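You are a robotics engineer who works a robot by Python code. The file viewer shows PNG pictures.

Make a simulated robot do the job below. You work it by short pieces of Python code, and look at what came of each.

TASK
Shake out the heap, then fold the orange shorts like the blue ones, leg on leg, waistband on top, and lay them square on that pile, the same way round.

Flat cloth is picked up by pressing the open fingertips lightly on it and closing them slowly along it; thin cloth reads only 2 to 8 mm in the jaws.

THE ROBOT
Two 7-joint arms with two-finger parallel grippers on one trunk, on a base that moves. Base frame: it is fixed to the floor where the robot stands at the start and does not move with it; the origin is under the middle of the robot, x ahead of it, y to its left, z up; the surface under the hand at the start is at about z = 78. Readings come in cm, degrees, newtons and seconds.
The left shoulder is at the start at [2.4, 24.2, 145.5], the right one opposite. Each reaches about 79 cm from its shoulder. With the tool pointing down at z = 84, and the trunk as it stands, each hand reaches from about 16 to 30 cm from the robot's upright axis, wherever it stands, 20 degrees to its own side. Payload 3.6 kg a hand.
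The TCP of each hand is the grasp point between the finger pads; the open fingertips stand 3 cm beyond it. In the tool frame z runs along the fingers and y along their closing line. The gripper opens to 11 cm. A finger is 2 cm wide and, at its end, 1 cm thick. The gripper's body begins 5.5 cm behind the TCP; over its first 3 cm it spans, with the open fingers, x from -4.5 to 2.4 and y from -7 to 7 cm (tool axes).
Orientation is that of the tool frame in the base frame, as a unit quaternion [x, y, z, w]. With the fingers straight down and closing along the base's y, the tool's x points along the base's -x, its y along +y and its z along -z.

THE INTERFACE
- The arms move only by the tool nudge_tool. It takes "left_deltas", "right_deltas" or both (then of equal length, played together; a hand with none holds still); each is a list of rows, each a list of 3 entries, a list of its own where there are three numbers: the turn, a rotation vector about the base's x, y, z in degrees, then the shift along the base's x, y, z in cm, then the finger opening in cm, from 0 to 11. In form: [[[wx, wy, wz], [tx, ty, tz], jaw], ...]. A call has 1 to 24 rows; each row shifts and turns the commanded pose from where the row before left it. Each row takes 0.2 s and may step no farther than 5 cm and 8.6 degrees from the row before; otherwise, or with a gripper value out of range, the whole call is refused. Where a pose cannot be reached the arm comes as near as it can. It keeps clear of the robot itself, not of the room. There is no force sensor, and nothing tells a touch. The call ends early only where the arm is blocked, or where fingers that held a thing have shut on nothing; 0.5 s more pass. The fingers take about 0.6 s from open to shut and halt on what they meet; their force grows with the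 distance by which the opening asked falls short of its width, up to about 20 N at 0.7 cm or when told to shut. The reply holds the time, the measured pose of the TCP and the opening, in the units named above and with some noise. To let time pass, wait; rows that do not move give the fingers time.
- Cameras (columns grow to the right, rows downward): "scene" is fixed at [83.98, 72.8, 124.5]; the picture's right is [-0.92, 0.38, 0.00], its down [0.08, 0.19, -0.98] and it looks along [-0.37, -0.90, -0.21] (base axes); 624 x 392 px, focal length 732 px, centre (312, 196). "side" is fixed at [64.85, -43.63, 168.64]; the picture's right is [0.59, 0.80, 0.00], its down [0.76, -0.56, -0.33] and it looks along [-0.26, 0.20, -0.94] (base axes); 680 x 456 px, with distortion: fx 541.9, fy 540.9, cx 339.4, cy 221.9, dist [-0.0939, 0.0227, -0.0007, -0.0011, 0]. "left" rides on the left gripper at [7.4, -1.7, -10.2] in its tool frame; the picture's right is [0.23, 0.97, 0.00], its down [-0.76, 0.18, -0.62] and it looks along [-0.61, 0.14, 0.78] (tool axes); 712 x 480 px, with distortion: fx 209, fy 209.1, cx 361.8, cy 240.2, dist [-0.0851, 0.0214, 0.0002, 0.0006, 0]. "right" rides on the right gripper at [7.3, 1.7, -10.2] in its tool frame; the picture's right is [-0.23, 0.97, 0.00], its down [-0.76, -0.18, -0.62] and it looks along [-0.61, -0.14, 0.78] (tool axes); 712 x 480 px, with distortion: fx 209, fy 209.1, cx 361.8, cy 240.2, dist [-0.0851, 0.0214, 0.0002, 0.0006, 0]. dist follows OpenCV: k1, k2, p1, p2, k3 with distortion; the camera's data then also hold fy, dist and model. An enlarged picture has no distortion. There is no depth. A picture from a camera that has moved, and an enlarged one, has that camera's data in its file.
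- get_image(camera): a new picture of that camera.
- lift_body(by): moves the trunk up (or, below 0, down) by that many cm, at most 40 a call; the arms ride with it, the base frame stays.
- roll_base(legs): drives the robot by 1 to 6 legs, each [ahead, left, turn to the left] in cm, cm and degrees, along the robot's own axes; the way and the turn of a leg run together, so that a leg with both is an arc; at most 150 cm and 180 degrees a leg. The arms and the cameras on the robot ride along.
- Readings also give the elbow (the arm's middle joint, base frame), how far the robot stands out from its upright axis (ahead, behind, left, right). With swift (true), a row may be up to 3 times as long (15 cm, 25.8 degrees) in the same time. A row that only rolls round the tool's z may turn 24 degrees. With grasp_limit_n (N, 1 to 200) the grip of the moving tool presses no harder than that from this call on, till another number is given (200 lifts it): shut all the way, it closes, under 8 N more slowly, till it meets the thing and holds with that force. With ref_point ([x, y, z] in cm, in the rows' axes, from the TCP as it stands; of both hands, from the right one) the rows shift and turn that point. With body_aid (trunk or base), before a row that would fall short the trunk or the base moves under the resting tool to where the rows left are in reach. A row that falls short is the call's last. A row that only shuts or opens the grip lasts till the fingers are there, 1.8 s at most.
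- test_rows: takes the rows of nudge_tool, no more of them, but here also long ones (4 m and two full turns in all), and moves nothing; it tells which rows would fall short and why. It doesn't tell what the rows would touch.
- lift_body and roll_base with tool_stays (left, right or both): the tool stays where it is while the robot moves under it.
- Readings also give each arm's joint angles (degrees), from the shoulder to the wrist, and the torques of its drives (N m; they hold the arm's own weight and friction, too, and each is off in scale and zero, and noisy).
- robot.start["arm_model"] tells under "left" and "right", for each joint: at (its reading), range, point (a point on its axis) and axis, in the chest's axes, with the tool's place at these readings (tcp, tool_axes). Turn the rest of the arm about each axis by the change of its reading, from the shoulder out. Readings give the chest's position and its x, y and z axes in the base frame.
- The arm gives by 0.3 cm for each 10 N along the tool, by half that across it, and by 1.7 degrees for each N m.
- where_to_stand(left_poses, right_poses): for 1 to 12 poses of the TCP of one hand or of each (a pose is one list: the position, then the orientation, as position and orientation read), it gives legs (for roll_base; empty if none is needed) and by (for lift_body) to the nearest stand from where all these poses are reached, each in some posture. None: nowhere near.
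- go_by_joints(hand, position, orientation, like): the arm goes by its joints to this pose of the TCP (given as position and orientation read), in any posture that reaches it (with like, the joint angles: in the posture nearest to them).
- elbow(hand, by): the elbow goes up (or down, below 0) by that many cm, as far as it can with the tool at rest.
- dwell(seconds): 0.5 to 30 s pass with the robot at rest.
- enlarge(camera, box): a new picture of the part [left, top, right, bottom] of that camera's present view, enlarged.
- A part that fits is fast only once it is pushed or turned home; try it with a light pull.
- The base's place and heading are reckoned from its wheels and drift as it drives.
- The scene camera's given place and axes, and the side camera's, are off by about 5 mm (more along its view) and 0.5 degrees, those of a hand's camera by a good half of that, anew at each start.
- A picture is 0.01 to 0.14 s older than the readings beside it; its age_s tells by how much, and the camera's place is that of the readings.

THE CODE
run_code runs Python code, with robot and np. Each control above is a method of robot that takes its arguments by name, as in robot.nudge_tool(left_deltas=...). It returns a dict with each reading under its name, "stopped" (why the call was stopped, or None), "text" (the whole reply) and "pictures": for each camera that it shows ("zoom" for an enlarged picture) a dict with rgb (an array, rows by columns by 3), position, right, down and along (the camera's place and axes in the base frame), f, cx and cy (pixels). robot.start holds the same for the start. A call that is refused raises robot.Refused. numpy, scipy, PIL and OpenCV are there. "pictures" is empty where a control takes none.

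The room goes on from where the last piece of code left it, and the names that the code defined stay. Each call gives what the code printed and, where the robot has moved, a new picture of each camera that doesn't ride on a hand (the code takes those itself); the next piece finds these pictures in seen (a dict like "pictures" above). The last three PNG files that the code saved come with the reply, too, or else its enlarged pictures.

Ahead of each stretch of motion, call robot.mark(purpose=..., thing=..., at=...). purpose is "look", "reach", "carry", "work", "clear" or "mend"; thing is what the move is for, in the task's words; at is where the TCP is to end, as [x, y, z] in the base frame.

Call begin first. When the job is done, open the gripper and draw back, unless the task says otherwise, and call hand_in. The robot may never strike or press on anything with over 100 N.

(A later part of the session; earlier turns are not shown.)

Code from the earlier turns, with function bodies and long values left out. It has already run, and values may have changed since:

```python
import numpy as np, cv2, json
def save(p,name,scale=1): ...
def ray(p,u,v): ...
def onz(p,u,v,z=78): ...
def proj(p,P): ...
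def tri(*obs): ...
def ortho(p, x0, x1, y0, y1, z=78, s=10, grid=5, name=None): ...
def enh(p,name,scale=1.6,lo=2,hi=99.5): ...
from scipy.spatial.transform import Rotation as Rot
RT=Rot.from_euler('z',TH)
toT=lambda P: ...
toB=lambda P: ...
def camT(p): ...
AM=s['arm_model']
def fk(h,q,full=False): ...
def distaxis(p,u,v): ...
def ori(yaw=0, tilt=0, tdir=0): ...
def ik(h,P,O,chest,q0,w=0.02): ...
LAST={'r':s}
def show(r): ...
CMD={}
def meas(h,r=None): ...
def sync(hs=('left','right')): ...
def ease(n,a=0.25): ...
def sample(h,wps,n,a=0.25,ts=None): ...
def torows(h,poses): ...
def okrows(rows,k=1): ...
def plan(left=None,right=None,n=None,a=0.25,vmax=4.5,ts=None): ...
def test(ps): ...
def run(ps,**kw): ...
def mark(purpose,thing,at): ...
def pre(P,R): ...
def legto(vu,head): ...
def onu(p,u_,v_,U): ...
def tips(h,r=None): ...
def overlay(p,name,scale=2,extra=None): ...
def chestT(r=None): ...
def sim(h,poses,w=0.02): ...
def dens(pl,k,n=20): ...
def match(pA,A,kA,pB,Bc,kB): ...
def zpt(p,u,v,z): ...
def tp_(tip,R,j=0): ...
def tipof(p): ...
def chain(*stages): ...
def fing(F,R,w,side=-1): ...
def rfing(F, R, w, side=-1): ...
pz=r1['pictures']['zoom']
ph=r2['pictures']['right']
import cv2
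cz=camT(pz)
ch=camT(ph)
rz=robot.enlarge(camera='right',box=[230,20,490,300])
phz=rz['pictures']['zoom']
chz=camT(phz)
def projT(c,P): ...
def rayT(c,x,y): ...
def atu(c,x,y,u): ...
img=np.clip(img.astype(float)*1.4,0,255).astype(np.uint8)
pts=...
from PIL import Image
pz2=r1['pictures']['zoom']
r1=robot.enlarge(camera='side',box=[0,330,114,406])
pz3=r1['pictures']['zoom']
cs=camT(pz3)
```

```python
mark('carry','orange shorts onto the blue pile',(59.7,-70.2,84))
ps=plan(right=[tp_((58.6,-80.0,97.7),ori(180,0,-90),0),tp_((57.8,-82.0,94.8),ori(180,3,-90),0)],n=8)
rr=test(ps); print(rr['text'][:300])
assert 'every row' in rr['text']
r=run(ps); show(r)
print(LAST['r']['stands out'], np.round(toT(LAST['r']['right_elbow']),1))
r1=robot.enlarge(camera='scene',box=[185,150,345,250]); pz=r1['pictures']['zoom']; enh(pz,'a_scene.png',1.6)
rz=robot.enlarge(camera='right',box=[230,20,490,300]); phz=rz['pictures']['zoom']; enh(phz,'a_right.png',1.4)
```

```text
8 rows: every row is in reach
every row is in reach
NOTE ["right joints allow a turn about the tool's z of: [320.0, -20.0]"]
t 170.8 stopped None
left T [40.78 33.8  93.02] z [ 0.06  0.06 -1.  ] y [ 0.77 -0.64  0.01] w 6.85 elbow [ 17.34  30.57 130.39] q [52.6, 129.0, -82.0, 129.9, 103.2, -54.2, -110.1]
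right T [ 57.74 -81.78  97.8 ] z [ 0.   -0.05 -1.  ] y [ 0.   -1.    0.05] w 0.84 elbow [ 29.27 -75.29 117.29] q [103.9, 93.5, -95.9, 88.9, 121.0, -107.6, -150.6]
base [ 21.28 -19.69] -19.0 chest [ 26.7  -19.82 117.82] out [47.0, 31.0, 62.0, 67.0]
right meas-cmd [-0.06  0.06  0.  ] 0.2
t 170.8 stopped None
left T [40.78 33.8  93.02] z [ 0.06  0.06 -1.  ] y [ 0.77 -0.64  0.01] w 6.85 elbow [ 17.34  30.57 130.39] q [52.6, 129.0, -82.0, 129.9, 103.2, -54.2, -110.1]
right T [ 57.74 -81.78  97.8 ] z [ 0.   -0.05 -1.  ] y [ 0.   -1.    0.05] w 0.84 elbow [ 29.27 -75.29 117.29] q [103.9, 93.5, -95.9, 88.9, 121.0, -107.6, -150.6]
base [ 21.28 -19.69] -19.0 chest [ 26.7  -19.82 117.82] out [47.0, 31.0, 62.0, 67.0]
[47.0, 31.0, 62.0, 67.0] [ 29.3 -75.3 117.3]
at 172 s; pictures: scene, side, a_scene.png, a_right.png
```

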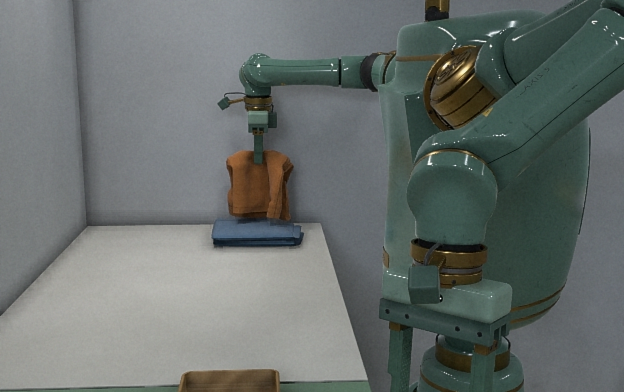

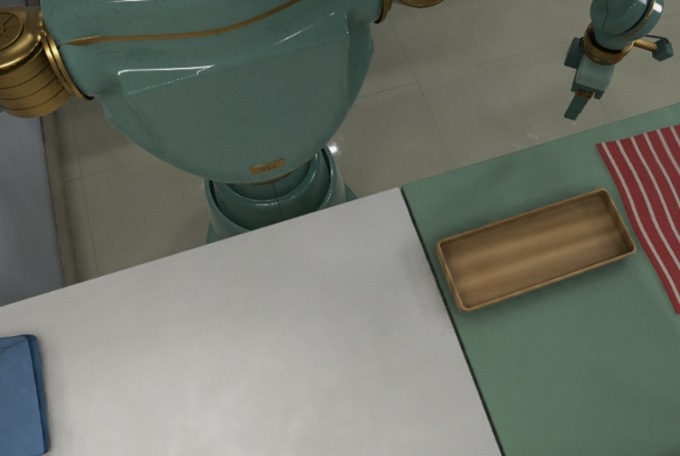

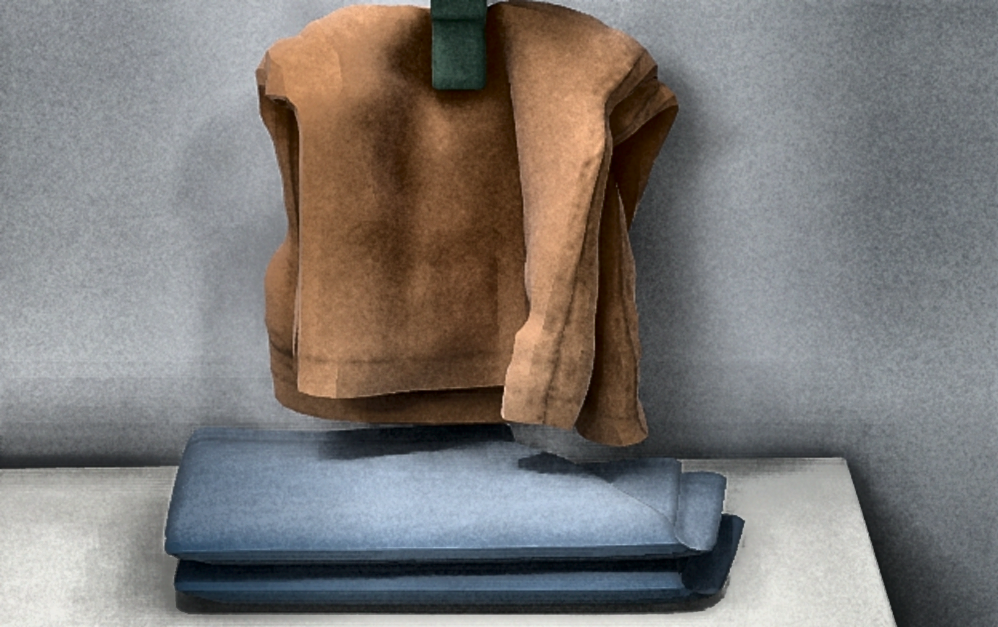

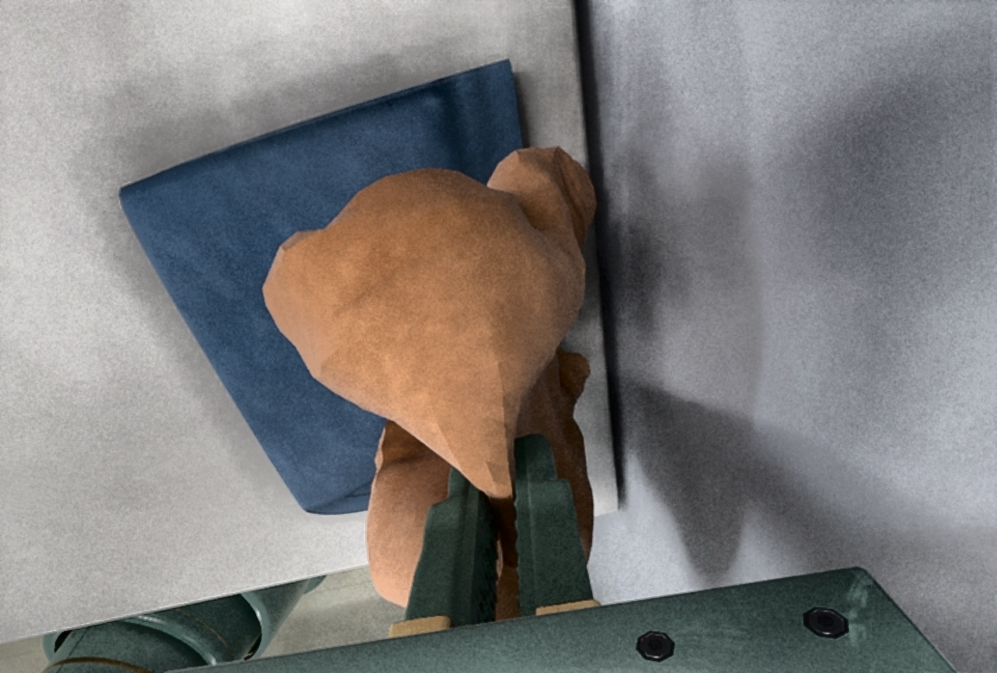

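```python
ps=plan(right=[tp_((56.6,-82.0,92.8),ori(180,1,-90),0),tp_((58.4,-81.7,91.6),ori(180,0,-90),0),tp_((61.3,-80.9,90.8),ori(180,0,-90),0)],n=10)
rr=test(ps); print(rr['text'][:300])
assert 'every row' in rr['text']
r=run(ps)
r1=robot.enlarge(camera='scene',box=[185,155,345,255]); pz=r1['pictures']['zoom']; enh(pz,'a_scene.png',1.8)
rz=robot.enlarge(camera='right',box=[230,20,490,300]); phz=rz['pictures']['zoom']; enh(phz,'a_right.png',1.4)
```

```text
10 rows: every row is in reach
every row is in reach
NOTE ["right joints allow a turn about the tool's z of: [330.0, -10.0]"]
t 174.8 stopped None
left T [40.78 33.81 93.02] z [ 0.06  0.06 -1.  ] y [ 0.77 -0.64  0.01] w 6.85 elbow [ 17.34  30.57 130.39] q [52.6, 129.0, -82.0, 129.9, 103.2, -54.2, -110.1]
right T [ 61.3  -80.83  93.83] z [ 0.   -0.01 -1.  ] y [ 0.   -1.    0.01] w 0.84 elbow [ 33.19 -74.98 117.11] q [99.1, 86.1, -98.8, 80.9, 120.8, -97.6, -156.0]
base [ 21.28 -19.69] -19.0 chest [ 26.7  -19.82 117.82] out [51.0, 31.0, 62.0, 66.0]
right meas-cmd [-0.    0.07  0.03] 0.3
at 175 s; pictures: scene, side, a_scene.png, a_right.png
```

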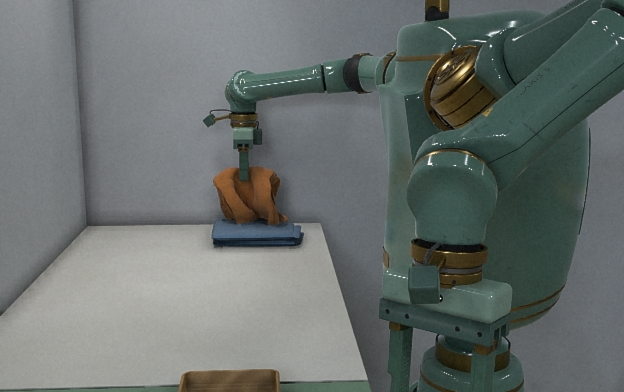

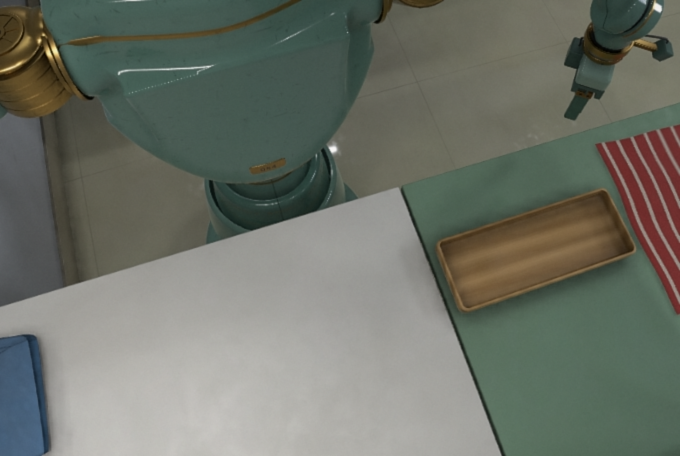

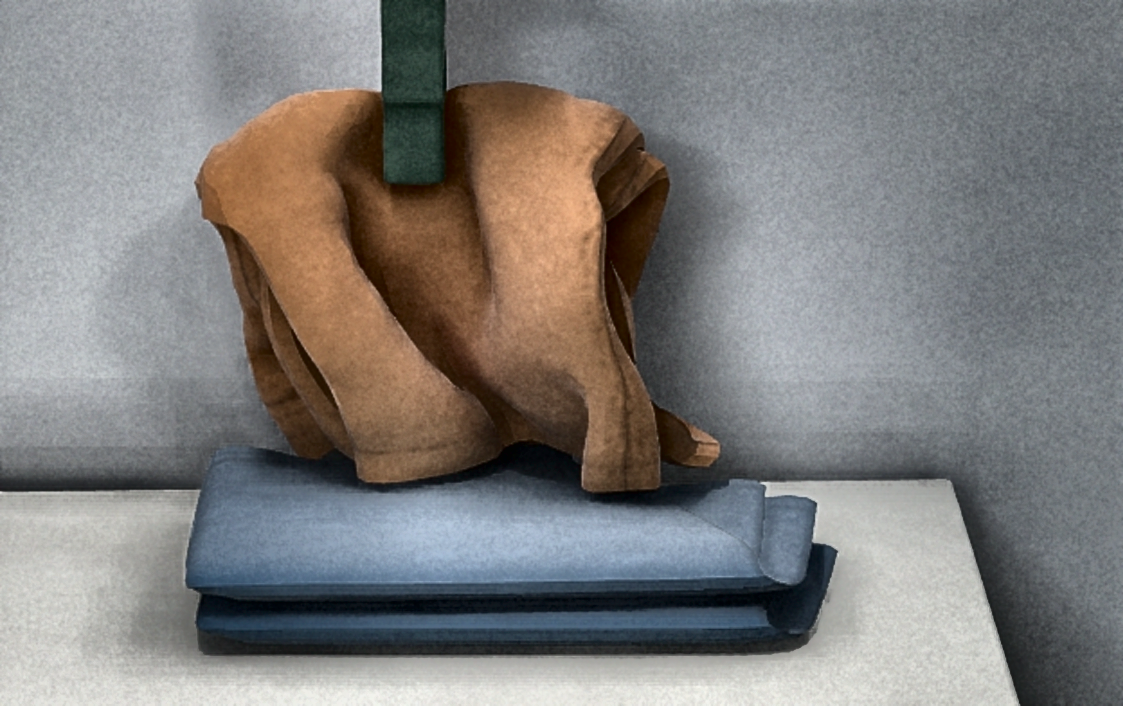

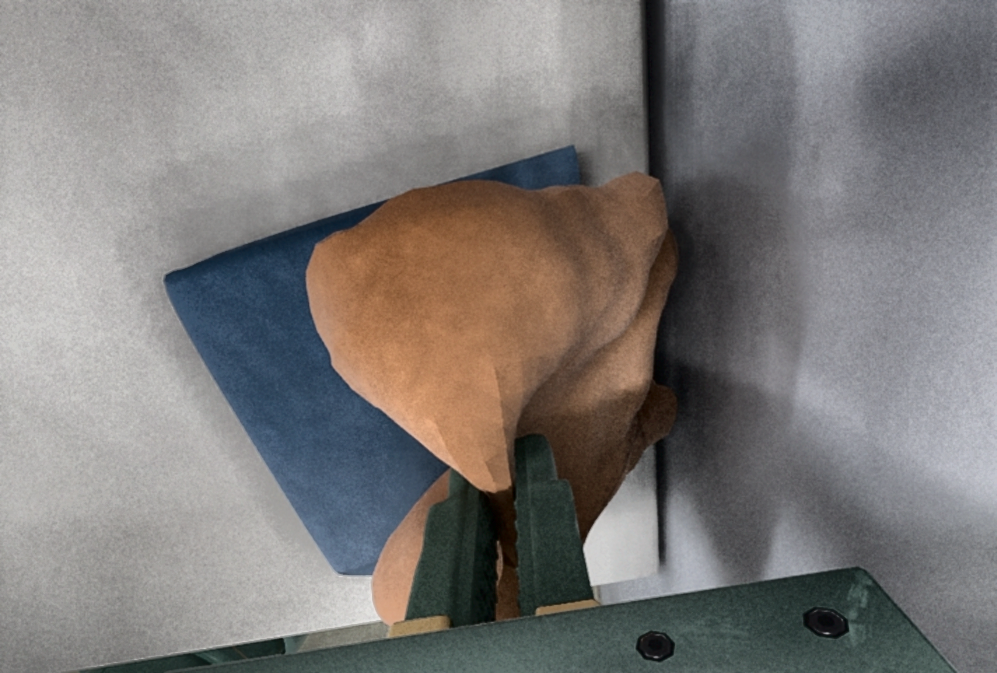

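```python
am=robot.start['arm_model']
print(am['left'])
def poseB(tip,R):
    P,R,_=tp_(tip,R,0); return list(np.round(toB(P),2))+list(np.round((RT*R).as_quat(),4))
L=[poseB((66.3,-81,94),ori(180,25,-90)),poseB((66.3,-70,82),ori(180,50,-90)),poseB((66.3,-45,79),ori(180,54,-90))]
Rr=[poseB((53,-81,94),ori(0,25,-90)),poseB((53,-70,82),ori(0,50,-90)),poseB((53,-45,79),ori(0,54,-90))]
w=robot.where_to_stand(left_poses=L,right_poses=Rr); print(w['text'])
```

```text
{'at': [24.42, -7.27, -48.68, 83.94, 62.65, -132.8, 100.43], 'range': [[-66.0, 170.0], [-23.0, 147.0], [-147.0, 147.0], [2.0, 144.0], [-164.0, 164.0], [-164.0, 164.0], [-172.0, 172.0]], 'point': [[1.96, 17.4, 0.02], [1.96, 24.21, 0.02], [5.8, 23.02, -8.43], [16.4, 18.08, -27.11], [22.96, 10.99, -27.42], [34.75, -3.78, -22.27], [34.78, -3.78, -27.77]], 'axis': [[0.0, -1.0, 0.0002], [0.9104, 0.0001, 0.4137], [-0.4104, 0.1268, 0.9031], [-0.7183, -0.655, -0.2345], [-0.6019, 0.7541, -0.2626], [-0.8551, 0.1532, 0.4953], [-0.0057, -0.0002, 1.0]], 'slides': [False, False, False, False, False, False, False], 'tcp': [34.86, -3.78, -41.27], 'tool_axes': [[-1.0, -0.004, -0.0057], [-0.004, 1.0, 0.0002], [0.0057, 0.0002, -1.0]]}
legs: None
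by: None
at 175 s; pictures: scene, side
```

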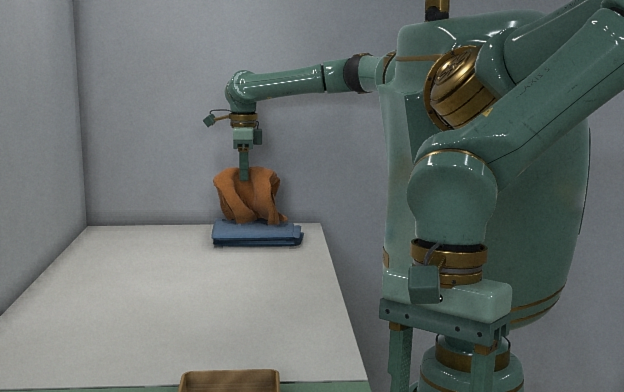

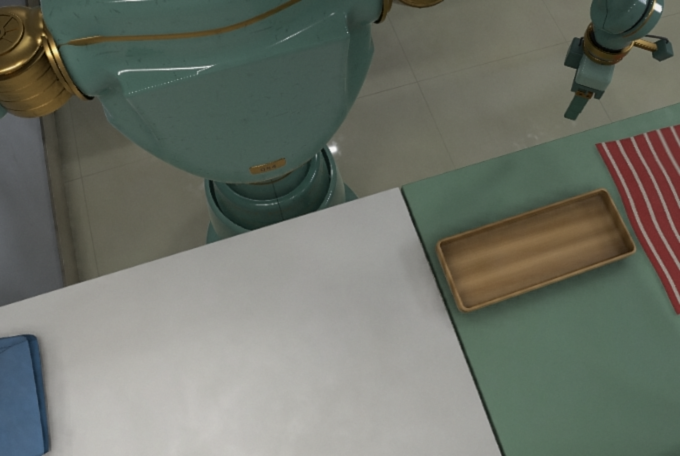

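```python
c0,C0=chestT(); b0=np.array([21.28,-19.69,0]); hd0=-19.0+18.9  # heading in T?
print(c0,np.round(C0,3))
print(RT.as_euler('zyx',degrees=True))
```

```text
[ 26.7  -19.82 117.82] [[ 0.99  0.01  0.16]
 [-0.01  1.   -0.  ]
 [-0.16  0.    0.99]]
[-18.9   0.   -0. ]
at 175 s; pictures: none, as the robot has not moved
```

```python
def chest_at(v,u,hT,dz=0):
    Rz=Rot.from_euler('z',hT+0.1,degrees=True).as_matrix()
    return np.array([v,u,0])+Rz@(c0-b0)+[0,0,dz], Rz@C0
def wrist(P,R): return P-19*R.as_matrix()[:,2]
def ori2(yaw,tilt,roll=0):
    # tilt toward right (-u); roll about the closing axis: + = fingers point toward far (+v)
    R0=ori(yaw,0,0); Rr=Rot.from_rotvec(np.array([0,-1,0])*np.radians(roll))
    Rt=Rot.from_rotvec(np.array([-1,0,0])*np.radians(tilt))
    return Rt*Rr*R0
print(np.round(ori2(180,30,0).as_matrix()[:,2],2),np.round(ori(180,30,-90).as_matrix()[:,2],2),np.round(ori2(180,0,20).as_matrix()[:,2],2))
keyL=[tp_((66.3,-81,94),ori2(180,25,0)),tp_((66.3,-70,82),ori2(180,50,0)),tp_((66.3,-45,79),ori2(180,54,0))]
keyR=[tp_((53,-81,94),ori2(0,25,10)),tp_((53,-70,82),ori2(0,50,10)),tp_((53,-45,79),ori2(0,54,10))]
for v in (21,):
  for u in (-25,-32,-40,-48):
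    for hT in (-30,-45,-60,-75):
        c,C=chest_at(v,u,hT)
        sL=c+C@np.array([1.96,24.2,0]); sR=c+C@np.array([1.96,-24.2,0])
        dL=[np.linalg.norm(wrist(P,R)-sL) for P,R,_ in keyL]; dR=[np.linalg.norm(wrist(P,R)-sR) for P,R,_ in keyR]
        print(v,u,hT,'sL',np.round(sL[:2]),'sR',np.round(sR[:2]),'dL',np.round(dL),'dR',np.round(dR))
for h in('left','right'):
    p=np.array(AM[h]['point']); print(np.linalg.norm(p[3]-p[1]),np.linalg.norm(p[5]-p[3]))
    q=np.array(AM[h]['at'],float); 
    print([ (a,round(float(np.linalg.norm(fk(h,np.r_[q[:3],a,q[4:]],True)[2][5]-p[1])),1)) for a in (2,20,40,60,80,100,120,144)])
```

```text
[ 0.   -0.5  -0.87] [ 0.   -0.5  -0.87] [ 0.34  0.   -0.94]
21 -25 -30 sL [40. -8.] sR [ 15. -50.] dL [69. 57. 42.] dR [41. 41. 48.]
21 -25 -45 sL [ 43. -13.] sR [  9. -47.] dL [63. 51. 37.] dR [47. 46. 52.]
21 -25 -60 sL [ 46. -19.] sR [  4. -43.] dL [56. 45. 34.] dR [54. 51. 55.]
21 -25 -75 sL [ 46. -26.] sR [ -1. -38.] dL [50. 40. 33.] dR [60. 56. 57.]
21 -32 -30 sL [ 40. -15.] sR [ 15. -57.] dL [63. 51. 39.] dR [38. 40. 52.]
21 -32 -45 sL [ 43. -20.] sR [  9. -54.] dL [56. 45. 35.] dR [44. 46. 55.]
21 -32 -60 sL [ 46. -26.] sR [  4. -50.] dL [50. 40. 33.] dR [51. 51. 57.]
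21 -32 -75 sL [ 46. -33.] sR [ -1. -45.] dL [44. 36. 33.] dR [57. 55. 59.]
21 -40 -30 sL [ 40. -23.] sR [ 15. -65.] dL [56. 46. 37.] dR [35. 42. 57.]
21 -40 -45 sL [ 43. -28.] sR [  9. -62.] dL [49. 40. 34.] dR [42. 47. 59.]
21 -40 -60 sL [ 46. -34.] sR [  4. -58.] dL [43. 35. 34.] dR [48. 51. 61.]
21 -40 -75 sL [ 46. -41.] sR [ -1. -53.] dL [37. 32. 35.] dR [53. 54. 62.]
21 -48 -30 sL [ 40. -31.] sR [ 15. -73.] dL [49. 41. 37.] dR [34. 45. 62.]
21 -48 -45 sL [ 43. -36.] sR [  9. -70.] dL [42. 36. 36.] dR [41. 49. 64.]
21 -48 -60 sL [ 46. -42.] sR [  4. -66.] dL [36. 32. 36.] dR [46. 52. 65.]
21 -48 -75 sL [ 46. -49.] sR [ -1. -61.] dL [31. 30. 39.] dR [51. 55. 65.]
31.338911914742667 28.9483626479979
[(2, 60.1), (20, 60.1), (40, 58.4), (60, 54.9), (80, 49.7), (100, 43.1), (120, 35.1), (144, 24.2)]
31.331074032021313 28.951132965740737
[(2, 60.1), (20, 60.1), (40, 58.4), (60, 54.9), (80, 49.7), (100, 43.1), (120, 35.1), (144, 24.2)]
at 175 s; pictures: none, as the robot has not moved
```

```python
def ask(L,Rr):
    w=robot.where_to_stand(left_poses=[poseB(*a) for a in L],right_poses=[poseB(*a) for a in Rr]) 
    return w['text'].replace('\n',' | ')
for nm,L,Rr in [
 ('pile only',[((66.3,-80,94),ori2(180,25,0)),((66.3,-70,82),ori2(180,50,0))],[((53,-80,94),ori2(0,25,10)),((53,-70,82),ori2(0,50,10))]),
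 ('pile only splay',[((66.3,-80,94),ori2(180,30,-12)),((66.3,-70,82),ori2(180,50,-12))],[((53,-80,94),ori2(0,30,15)),((53,-70,82),ori2(0,50,15))]),
 ('pile+pick60',[((66.3,-80,94),ori2(180,30,0)),((66.3,-70,82),ori2(180,50,0)),((66.3,-60,79),ori2(180,50,0))],[((53,-80,94),ori2(0,30,15)),((53,-70,82),ori2(0,50,15)),((53,-60,79),ori2(0,50,15))]),
 ('pick45',[((66.3,-45,79),ori2(180,54,0))],[((53,-45,79),ori2(0,54,10))]),
 ('pick45 y180',[((66.3,-45,79),ori2(180,54,-12))],[((53,-45,79),ori2(180,54,15))]),
 ('pile y180',[((66.3,-80,94),ori2(180,30,-12)),((66.3,-70,82),ori2(180,50,-12))],[((53,-80,94),ori2(180,30,15)),((53,-70,82),ori2(180,50,15))]),
 ]:
    print(nm,ask(L,Rr))
```

```text
pile only legs: [[7.5, -22.5, 0.0], [0.0, 0.0, -30.0]] | by: 0.0
pile only splay legs: [[7.5, -30.0, 0.0], [0.0, 0.0, -30.0]] | by: 10.0
pile+pick60 legs: [[0.0, -7.5, 0.0], [0.0, 0.0, -60.0]] | by: -10.0
pick45 legs: [[-7.5, -7.5, 0.0]] | by: -20.0
pick45 y180 legs: [[0.0, 0.0, -15.0]] | by: -10.0
pile y180 legs: [[0.0, -30.0, 0.0], [0.0, 0.0, -30.0]] | by: 0.0
at 175 s; pictures: scene, side
```

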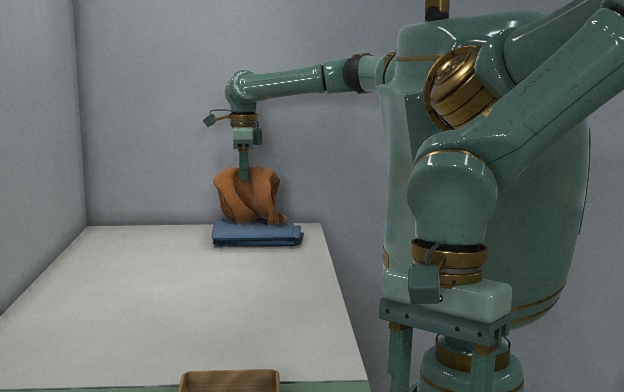

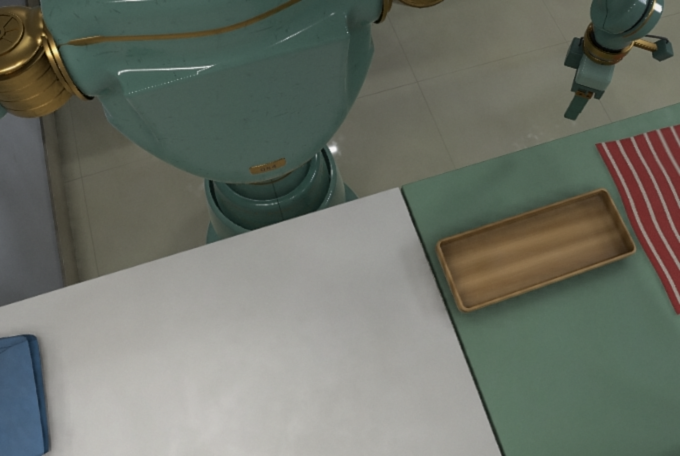

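```python
for k in ('A','B','D','A2','Rg','R6','R30','inner'):
    x=globals()[k]
    if isinstance(x,tuple) and len(x)==3 and isinstance(x[1],Rot): print(k,'tip',np.round(tipof(x),2),'z',np.round(x[1].as_matrix()[:,2],2),'jaw',x[2])
    elif isinstance(x,Rot): print(k,np.round(x.as_matrix()[:,2],2),np.round(x.as_matrix()[:,1],2))
    else: print(k,x)
def oG(hd,tilt,roll=0): return Rot.from_euler('z',hd+90,degrees=True)*ori2(180,tilt,roll)
def axes(hd): 
    a=np.radians(hd); return np.array([np.cos(a),np.sin(a),0]),np.array([-np.sin(a),np.cos(a),0])
def tryseq(L,Rw):
    n=max(len(L),len(Rw)); L=L+[L[-1] if L else tuple(CMD['left'])]*(n-len(L)); Rw=Rw+[Rw[-1]]*(n-len(Rw))
    return robot.test_rows(left_deltas=torows('left',L),right_deltas=torows('right',Rw))['text']
Z=np.array([0,0,1.])
for hd,F in [(-60,(66,-36)),(-60,(68,-34)),(-50,(68,-32)),(-70,(66,-36))]:
    dW,dF=axes(hd); F=np.array([*F,0.])
    lay=[tp_((62,-76,98),oG(-90,0),0),tp_(F+19*dW+95*Z,oG(hd,-15),0),tp_(F+15*dW+89*Z,oG(hd,-10),0),tp_(F+9*dW+83*Z,oG(hd,20),0),tp_(F+3.2*dW+79.5*Z,oG(hd,50),0),
         tp_(F-3*dW-3*dF+80*Z,oG(hd,50,8),3),tp_(F-2*dW-6.6*dF+80.5*Z,oG(hd,54,14),5),tp_(F+3.5*dW-6.6*dF+80*Z,oG(hd,54,14),4),tp_(F+3.5*dW-6.6*dF+79.3*Z,oG(hd,54,14),1),tp_(F+10*dW-6.6*dF+99*Z,oG(hd,30,14),1)]
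    l0=tuple(CMD['left'])
    lf=[l0]*4+[tp_((58,10,92),oG(hd,25,-6),6),tp_(F-8*dW+9*dF+86*Z,oG(hd,50,-12),5),tp_(F-2*dW+6.6*dF+80.5*Z,oG(hd,54,-12),5),tp_(F+3.5*dW+6.6*dF+80*Z,oG(hd,54,-12),4),tp_(F+3.5*dW+6.6*dF+79.3*Z,oG(hd,54,-12),1),tp_(F+10*dW+6.6*dF+99*Z,oG(hd,30,-12),1)]
    print(hd,F,tryseq(lf,lay))
    for q,e,el in sim('right',lay): print('  R',np.round(q),round(e,2),np.round(el))
```

```text
A {'right': [(array([ 65.61, -40.33,  93.9 ]), Rotation.from_matrix(array([[ 0.99, -0.1 ,  0.13],
                            [-0.07, -0.97, -0.22],
                            [ 0.15,  0.21, -0.97]])), 7), (array([ 58.3 , -28.68,  86.29]), Rotation.from_matrix(array([[ 1.  , -0.  ,  0.  ],
                            [-0.  , -0.88, -0.47],
                            [ 0.  ,  0.47, -0.88]])), 7)], 'a': 0.25}
B {'right': [(array([ 58.3 , -31.47,  81.25]), Rotation.from_matrix(array([[ 1.  , -0.  ,  0.  ],
                            [-0.  , -0.88, -0.47],
                            [ 0.  ,  0.47, -0.88]])), 1.3)], 'n': 4}
D {'right': [(array([ 60.  , -73.88,  91.12]), Rotation.from_matrix(array([[ 1.  , -0.  ,  0.  ],
                            [-0.  , -0.71, -0.71],
                            [ 0.  ,  0.71, -0.71]])), 0), (array([ 60.  , -68.57,  83.56]), Rotation.from_matrix(array([[ 1.  , -0.  ,  0.  ],
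                            [-0.  , -0.59, -0.81],
                            [ 0.  ,  0.81, -0.59]])), 0)]}
A2 {'right': [(array([ 58.3 , -29.08,  82.59]), Rotation.from_matrix(array([[ 1.  , -0.  ,  0.  ],
                            [-0.  , -0.88, -0.47],
                            [ 0.  ,  0.47, -0.88]])), 7)], 'n': 3}
Rg [ 0.   -0.22 -0.97] [ 0.   -0.97  0.22]
R6 [ 0.   -0.1  -0.99] [ 0.   -0.99  0.1 ]
R30 [ 0.   -0.47 -0.88] [-0.   -0.88  0.47]
inner [ 60.5  -14.7   78.68]
-60 [ 66. -36.   0.] every row is in reach
  R [ 107.   86.  -94.   90.  129. -115. -138.] 0.0 [ 33. -75. 118.]
  R [  97.   50.  -90.   73.  140. -110. -151.] 0.0 [ 51. -66. 117.]
  R [  91.   50.  -91.   85.  126.  -99. -146.] 0.0 [ 50. -66. 114.]
  R [  88.   39. -102.  105.   94. -105. -106.] 0.0 [ 54. -62. 112.]
  R [  89.   11. -125.   98.  100. -128.  -64.] 0.0 [ 59. -48. 111.]
  R [  92.    2. -131.  110.  103. -131.  -46.] 0.0 [ 59. -43. 112.]
  R [  94.   -1. -141.  119.  102. -135.  -32.] 0.0 [ 59. -42. 113.]
  R [  95.   10. -143.  120.   90. -130.  -41.] 0.0 [ 59. -48. 113.]
  R [  93.   10. -143.  119.   89. -130.  -41.] 0.0 [ 59. -48. 112.]
  R [ 119.   56. -112.  138.  100. -112.  -96.] 0.0 [ 47. -69. 123.]
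-60 [ 68. -34.   0.] every row is in reach
  R [ 107.   86.  -94.   90.  129. -115. -138.] 0.0 [ 33. -75. 118.]
  R [  97.   44.  -89.   67.  140. -111. -151.] 0.0 [ 53. -64. 117.]
  R [  91.   45.  -90.   80.  126.  -99. -146.] 0.0 [ 52. -64. 114.]
  R [  89.   34. -102.   99.   96. -105. -108.] 0.0 [ 55. -59. 112.]
  R [  89.    7. -124.   92.   99. -127.  -69.] 0.0 [ 59. -46. 110.]
  R [  91.    0. -129.  104.  102. -130.  -51.] 0.0 [ 59. -42. 111.]
  R [  94.   -1. -138.  114.  102. -133.  -38.] 0.0 [ 59. -41. 113.]
  R [  94.    9. -140.  115.   90. -128.  -46.] 0.0 [ 59. -47. 113.]
  R [  93.    8. -140.  114.   89. -128.  -47.] 0.0 [ 59. -47. 112.]
  R [ 117.   51. -110.  133.  101. -112.  -95.] 0.0 [ 49. -67. 123.]
-50 [ 68. -32.   0.] every row is in reach
  R [ 107.   86.  -94.   90.  129. -115. -138.] 0.0 [ 33. -75. 118.]
  R [  96.   33.  -87.   55.  140. -116. -159.] 0.0 [ 56. -59. 116.]
  R [  90.   36.  -88.   71.  127. -103. -154.] 0.0 [ 55. -60. 114.]
  R [  86.   31.  -98.   97.   92. -105. -117.] 0.0 [ 56. -58. 111.]
  R [  85.    9. -119.   95.   91. -130.  -75.] 0.0 [ 58. -46. 108.]
  R [  87.    4. -127.  109.   95. -136.  -55.] 0.0 [ 59. -44. 109.]
  R [  90.    4. -136.  118.   93. -141.  -42.] 0.0 [ 59. -44. 110.]
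  R [  91.   13. -137.  117.   79. -130.  -55.] 0.0 [ 59. -49. 111.]
  R [  90.   13. -138.  116.   78. -129.  -56.] 0.0 [ 59. -49. 111.]
  R [ 113.   50. -106.  131.   96. -107. -108.] 0.0 [ 50. -66. 122.]
-70 [ 66. -36.   0.] every row is in reach
  R [ 107.   86.  -94.   90.  129. -115. -138.] 0.0 [ 33. -75. 118.]
  R [  98.   58.  -91.   84.  138. -105. -142.] 0.0 [ 47. -69. 117.]
  R [  92.   56.  -93.   93.  124.  -94. -137.] 0.0 [ 48. -68. 115.]
  R [  91.   39. -106.  105.   98. -105.  -96.] 0.0 [ 54. -62. 113.]
  R [  92.    7. -128.   93.  109. -124.  -61.] 0.0 [ 59. -46. 112.]
  R [  94.   -2. -132.  102.  111. -126.  -45.] 0.0 [ 59. -41. 113.]
  R [  96.   -6. -140.  112.  111. -127.  -32.] 0.0 [ 59. -39. 114.]
  R [  96.    3. -143.  115.  101. -125.  -37.] 0.0 [ 60. -44. 114.]
  R [  95.    3. -143.  114.  100. -125.  -37.] 0.0 [ 59. -44. 113.]
  R [ 122.   51. -115.  139.  108. -117.  -78.] 0.0 [ 49. -67. 125.]
at 175 s; pictures: scene, side
```

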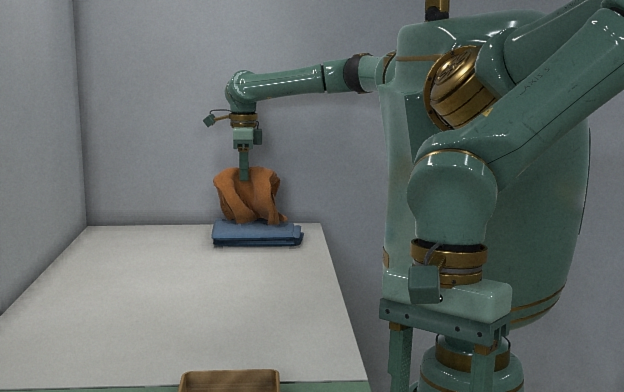

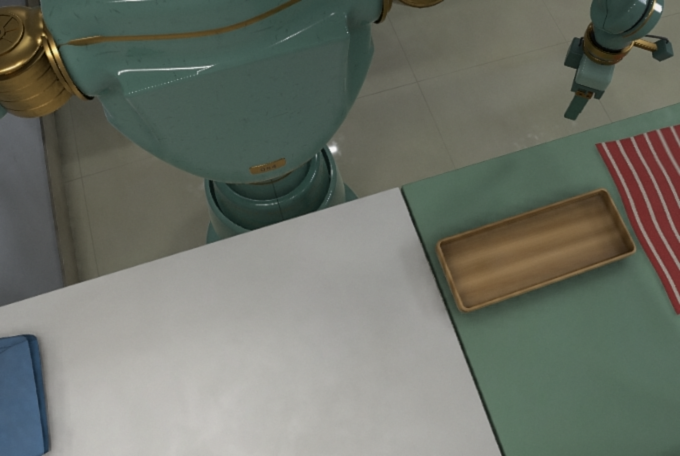

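```python
HD=-42; dW,dF=axes(HD); F=np.array([63.,-20.,0.])
land=tp_(F+19*dW+94.5*Z,oG(HD,-14),0)
wps=[tp_((61.6,-79.6,96.5),oG(-90,0),0),tp_((64,-70,99.5),oG(-88,-3),0),tp_((71.5,-48,98.5),oG(-66,-9),0),land]
ps=plan(right=wps,vmax=4.0,a=0.3)
print(len(ps['right']))
for q,e,el in sim('right',ps['right'])[::2]: print('  R',np.round(q),round(e,2),np.round(el))
rest=[tp_(F+15*dW+89*Z,oG(HD,-10),0),tp_(F+9*dW+83*Z,oG(HD,12),0),tp_(F+3.2*dW+79.0*Z,oG(HD,35),0),
      fing(F-2.3*dW+78.5*Z,oG(HD,35),7),fing(F-2.3*dW-6.6*dF+78.6*Z,oG(HD,35,13),7),fing(F+2.8*dW-6.6*dF+78.6*Z,oG(HD,35,13),1.0),tp_(F+13*dW-6.6*dF+99*Z,oG(HD,25,13),1)]
l0=tuple(CMD['left'])
lf=[l0]*6+[tp_((55,14,92),oG(HD,15,-6),7),fing(F-4*dW+8*dF+83*Z,oG(HD,35,-13),7),fing(F-2.3*dW+6.6*dF+79.0*Z,oG(HD,35,-13),7),fing(F+2.8*dW+6.6*dF+79*Z,oG(HD,35,-13),1.0),tp_(F+13*dW+6.6*dF+99*Z,oG(HD,25,-13),1)]
print(tryseq(lf,wps+rest))
rr=test(ps)
```

```text
22
  R [ 100.   86.  -98.   81.  122. -100. -155.] 0.0 [ 33. -75. 117.]
  R [ 103.   87.  -96.   82.  125. -107. -151.] 0.0 [ 33. -75. 118.]
  R [ 106.   86.  -94.   85.  128. -114. -144.] 0.0 [ 33. -75. 118.]
  R [ 108.   83.  -94.   93.  133. -117. -132.] 0.0 [ 35. -75. 118.]
  R [ 108.   77.  -94.   98.  135. -115. -128.] 0.0 [ 38. -74. 119.]
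  R [ 107.   69.  -94.   99.  136. -112. -127.] 0.0 [ 42. -72. 119.]
  R [ 105.   60.  -93.   97.  136. -109. -128.] 0.0 [ 46. -70. 119.]
  R [ 103.   50.  -92.   92.  137. -108. -131.] 0.0 [ 51. -66. 119.]
  R [ 100.   39.  -91.   83.  137. -108. -138.] 0.0 [ 54. -61. 118.]
  R [  98.   30.  -90.   75.  137. -109. -144.] 0.0 [ 57. -57. 117.]
  R [  97.   25.  -89.   69.  137. -110. -148.] 0.0 [ 58. -55. 116.]
every row is in reach
22 rows: every row is in reach
at 175 s; pictures: scene, side
```

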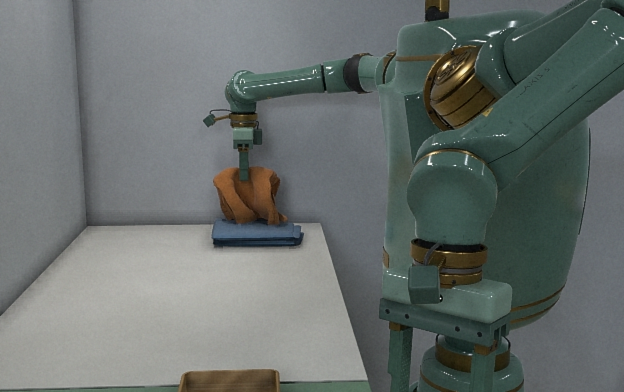

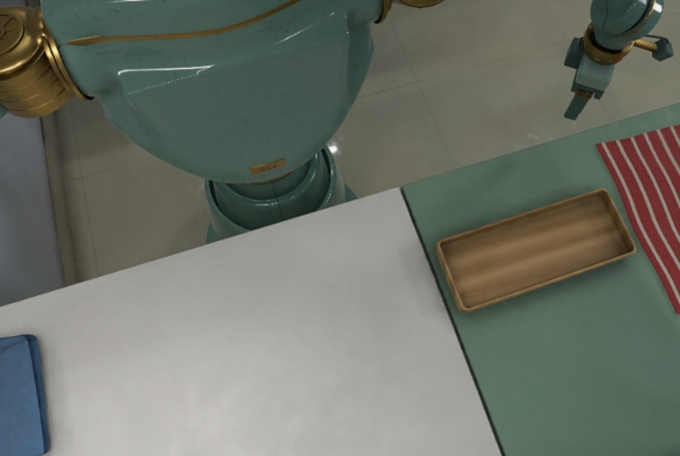

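```python
def simAt(h,poses,cC,q,w=0.02):
    c,C=cC;out=[]
    for P,R,j in poses:
        q,e=ik(h,C.T@(P-c),C.T@R.as_matrix(),np.zeros(3),q,w);out.append((q,e,C@fk(h,q,True)[2][3]+c))
    return out
qR=sim('right',ps['right']+rest)[-1][0]; qL=sim('left',lf[5:])[-1][0]
print(np.round(qR),np.round(qL))
for st in [(21,-30,-52),(21,-32,-48),(21,-28,-58)]:
    cC=chest_at(*st); print(st,'shoulder R',np.round(cC[0]+cC[1]@np.array([2,-24.2,0])))
    for h,q,v,ro in (('right',qR,53.1,13),('left',qL,66.3,-13)):
        poses=[tp_((v,-72,99),oG(-90,25,ro)),tp_((v,-81,95),oG(-90,25,ro)),tp_((v,-76,87),oG(-90,30,ro)),tp_((v,-70,81.5),oG(-90,40,ro)),tp_((v,-55,92),oG(-90,35,ro))]
        for q_,e,el in simAt(h,poses,cC,q): print('  ',h,np.round(q_),round(e,2),np.round(el))
```

```text
[ 110.   35. -100.  126.  102. -108. -105.] [ 86.  16. -70.  84. 106. -92. -43.]
(21, -30, -52) shoulder R [  6. -51. 118.]
   right [ 106.   11.  -97.   99.  102. -106. -112.] 0.0 [ 23. -77. 121.]
   right [  99.   17.  -96.   89.   92.  -96. -130.] 0.0 [ 20. -79. 117.]
   right [  92.   11. -103.   92.   79.  -97. -117.] 0.0 [ 23. -77. 113.]
   right [  85.   -0. -112.   90.   72. -108.  -99.] 0.0 [ 27. -73. 109.]
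   right [ 104.  -18. -108.   99.  105. -119.  -77.] 0.0 [ 34. -66. 119.]
   left [ 84.  30. -65.  80. 112. -95. -57.] 0.0 [ 72. -35. 112.]
   left [ 86.  10. -65.  46. 107. -88. -74.] 0.0 [ 66. -44. 112.]
   left [ 72.  24. -65.  68.  98. -75. -75.] 0.0 [ 69. -36. 105.]
   left [ 57.  36. -61.  85.  87. -56. -83.] 0.0 [ 70. -27. 101.]
   left [ 59.  67. -59. 120. 100. -65. -68.] 0.0 [ 74. -14. 109.]
(21, -32, -48) shoulder R [  8. -54. 118.]
   right [ 108.   14.  -98.  104.  104. -108. -105.] 0.0 [ 25. -80. 122.]
   right [ 101.   22.  -98.   96.   93.  -99. -123.] 0.0 [ 21. -82. 118.]
   right [  93.   14. -105.   98.   81. -101. -109.] 0.0 [ 24. -80. 114.]
   right [  86.    1. -114.   95.   76. -112.  -91.] 0.0 [ 29. -75. 110.]
   right [ 105.  -18. -108.  101.  109. -120.  -70.] 0.0 [ 36. -67. 120.]
   left [ 85.  27. -65.  80. 113. -95. -57.] 0.0 [ 72. -35. 112.]
   left [ 87.   7. -65.  46. 107. -89. -75.] 0.0 [ 65. -44. 112.]
   left [ 73.  20. -66.  68.  98. -76. -76.] 0.0 [ 69. -36. 105.]
   left [ 57.  33. -62.  84.  88. -58. -84.] 0.0 [ 69. -27. 100.]
   left [ 60.  63. -59. 119. 101. -68. -69.] 0.0 [ 73. -14. 109.]
(21, -28, -58) shoulder R [  4. -47. 118.]
   right [ 104.    4.  -95.   90.  100. -103. -122.] 0.0 [ 21. -73. 120.]
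   right [  98.    8.  -94.   77.   91.  -93. -140.] 0.0 [ 19. -74. 117.]
   right [  91.    4. -102.   82.   77.  -92. -127.] 0.0 [ 21. -73. 112.]
   right [  84.   -5. -110.   83.   68. -102. -109.] 0.0 [ 24. -69. 108.]
   right [ 102.  -20. -106.   95.  100. -116.  -85.] 0.0 [ 31. -64. 118.]
   left [ 84.  37. -64.  83. 112. -94. -55.] 0.0 [ 73. -35. 112.]
   left [ 85.  18. -64.  51. 107. -88. -71.] 0.0 [ 67. -43. 112.]
   left [ 71.  30. -64.  71.  97. -74. -72.] 0.0 [ 70. -36. 106.]
   left [ 55.  43. -60.  87.  86. -53. -81.] 0.0 [ 72. -27. 101.]
   left [ 56.  74. -58. 122.  99. -60. -67.] 0.0 [ 75. -14. 111.]
at 175 s; pictures: none, as the robot has not moved
```

```python
mark('mend','orange shorts: back to the table, to take the fold by both ends',tuple(F+3.2*dW+81*Z))
r=run(ps)
r1=robot.enlarge(camera='scene',box=[20,130,220,330]); pz=r1['pictures']['zoom']; enh(pz,'a_scene.png',1.6)
r1=robot.enlarge(camera='scene',box=[195,190,325,265]); pz=r1['pictures']['zoom']; enh(pz,'a_pile.png',1.2)
```

```text
NOTE ["right joints allow a turn about the tool's z of: [340.0, -50.0]"]
t 179.7 stopped None
left T [40.78 33.82 92.98] z [ 0.06  0.06 -1.  ] y [ 0.77 -0.64  0.01] w 6.85 elbow [ 17.26  30.44 130.4 ] q [52.7, 129.1, -81.9, 130.0, 103.3, -54.2, -110.1]
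right T [ 77.6  -33.13  97.44] z [-0.18  0.16 -0.97] y [ 0.72 -0.65 -0.24] w 0.84 elbow [ 58.11 -53.98 116.21] q [96.3, 23.6, -88.2, 67.8, 137.1, -110.4, -148.3]
base [ 21.28 -19.69] -19.0 chest [ 26.73 -19.78 117.78] out [68.0, 31.0, 62.0, 41.0]
right meas-cmd [-0.05  0.07  0.03] 0.2
at 181 s; pictures: scene, side, a_scene.png, a_pile.png
```

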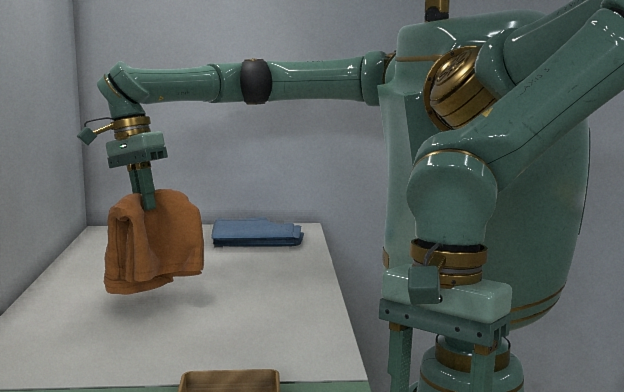

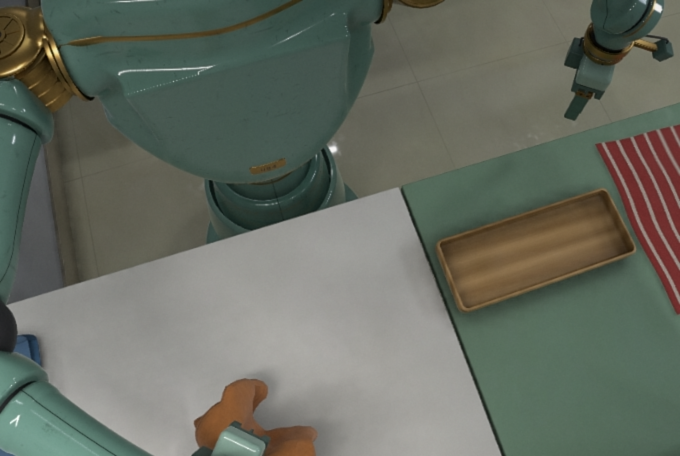

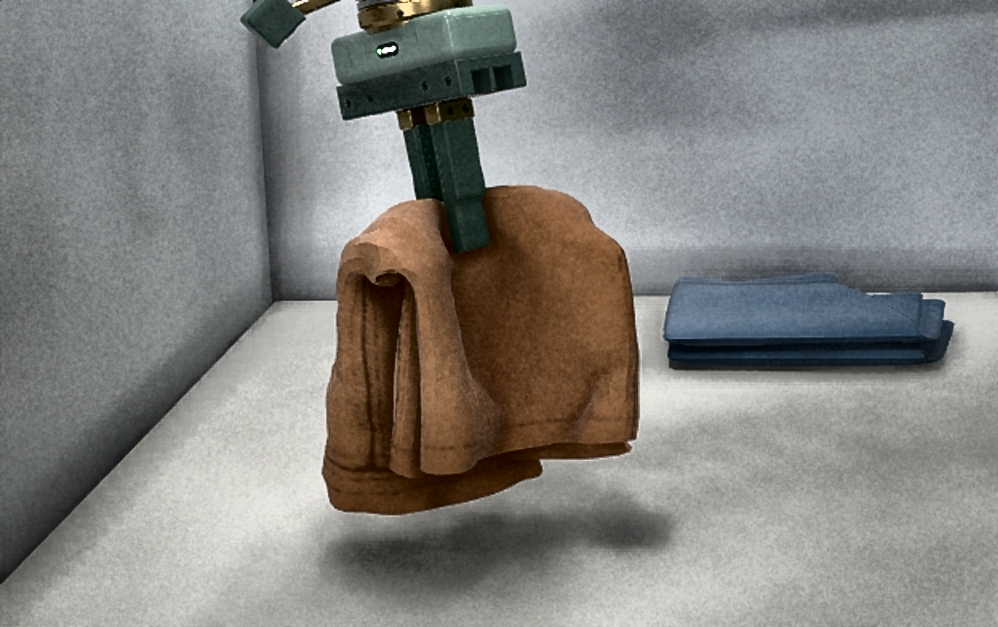

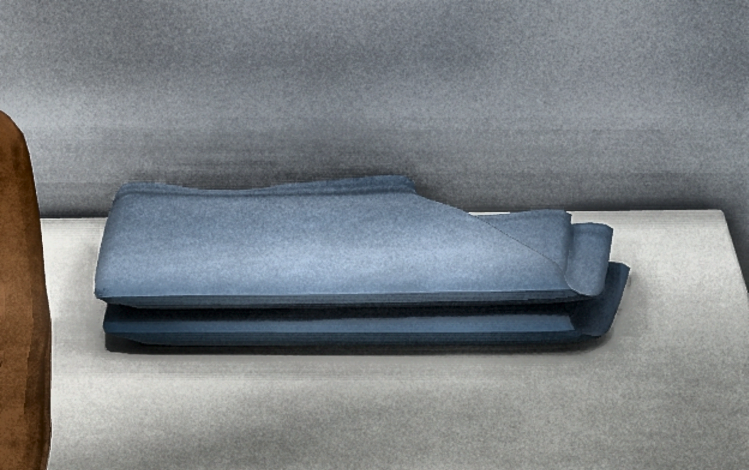

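```python
r1=robot.enlarge(camera='side',box=[170,345,336,456]); pz=r1['pictures']['zoom']; enh(pz,'a_side.png',1.3)
rz=robot.enlarge(camera='right',box=[200,20,520,300]); phz=rz['pictures']['zoom']; enh(phz,'a_right.png',1.4)
r1=robot.enlarge(camera='scene',box=[75,180,235,310]); pz=r1['pictures']['zoom']; enh(pz,'a_scene.png',1.8)
```

```text
at 185 s; pictures: a_side.png, a_right.png, a_scene.png
```

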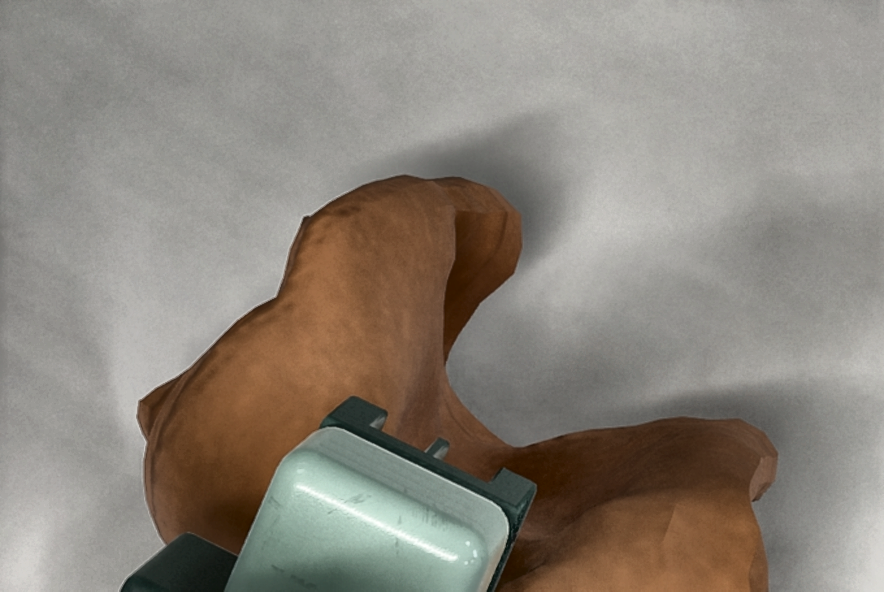

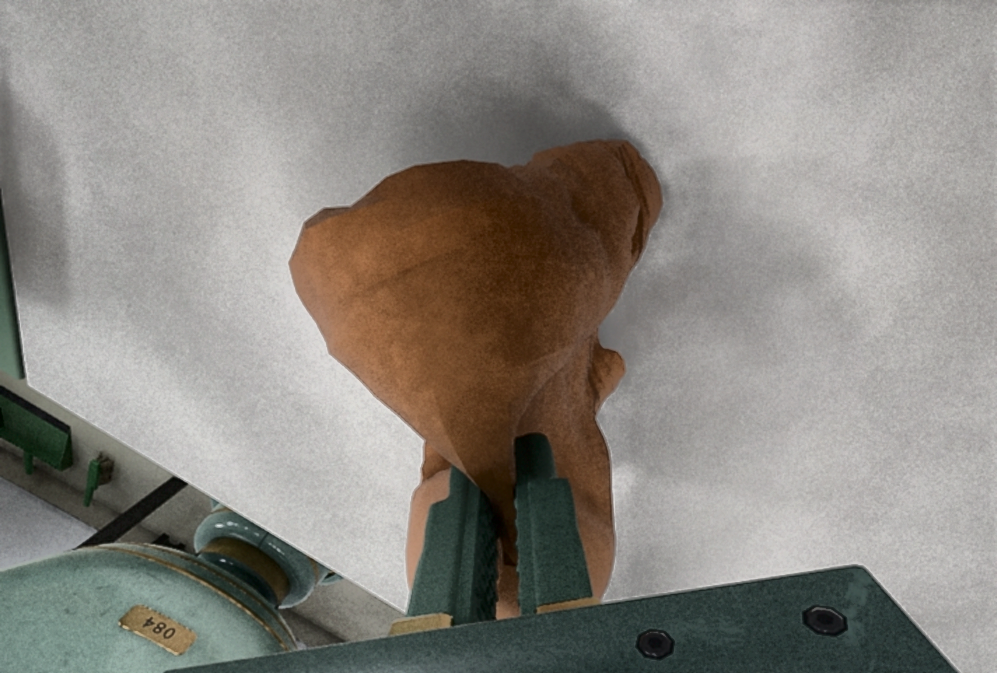

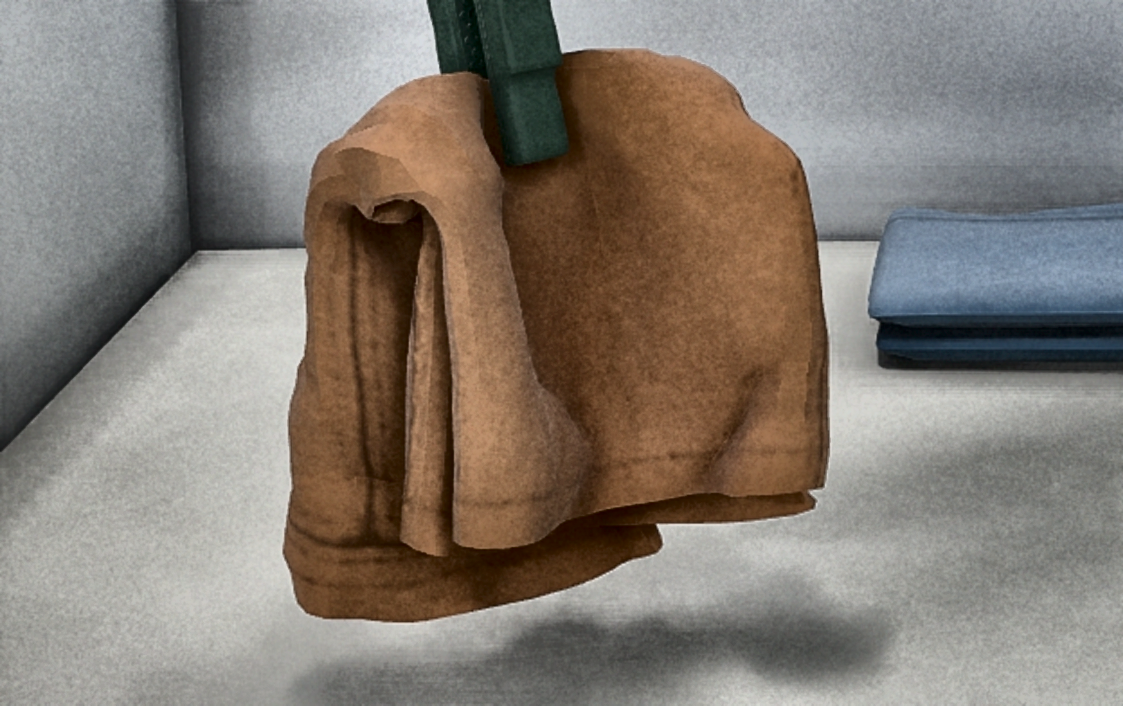

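```python
F=np.array([63.,-20.,0.])-2*dW
wps=[tp_(F+25*dW+93.4*Z,oG(HD,-14),0),tp_(F+21.5*dW+88.8*Z,oG(HD,-12),0),tp_(F+15*dW+85*Z,oG(HD,2),0),tp_(F+9*dW+81.6*Z,oG(HD,20),0),tp_(F+3.2*dW+79.1*Z,oG(HD,35),0)]
ps=plan(right=wps,n=18,ts=[0.17,0.36,0.57,0.79,1.0])
print(okrows(torows('right',ps['right'])))
rr=test(ps); assert 'every row' in rr['text']
r=run(ps)
r1=robot.enlarge(camera='side',box=[170,270,420,456]); pz=r1['pictures']['zoom']; enh(pz,'a_side.png',1.5)
rz=robot.get_image(camera='right'); phz=rz['pictures']['right']; enh(phz,'a_right.png',1.4)
r1=robot.enlarge(camera='scene',box=[90,240,310,380]); pz=r1['pictures']['zoom']; enh(pz,'a_scene.png',1.8)
```

```text
True
18 rows: every row is in reach
NOTE ["right joints allow a turn about the tool's z of: [260.0, -90.0]"]
t 192.6 stopped None
left T [40.77 33.83 92.97] z [ 0.06  0.06 -1.  ] y [ 0.77 -0.64  0.01] w 6.85 elbow [ 17.32  30.57 130.41] q [52.6, 128.8, -82.1, 129.9, 103.0, -54.2, -109.9]
right T [ 62.58 -19.6   81.66] z [ 0.43 -0.38 -0.82] y [ 0.61 -0.55  0.58] w 0.84 elbow [ 58.37 -37.42 111.09] q [89.3, -8.0, -119.9, 92.4, 97.2, -113.6, -81.3]
base [ 21.28 -19.69] -19.0 chest [ 26.66 -19.75 117.91] out [45.0, 31.0, 62.0, 30.0]
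right meas-cmd [-0.03  0.06  0.1 ] 0.3
at 194 s; pictures: scene, side, a_side.png, a_right.png, a_scene.png
```

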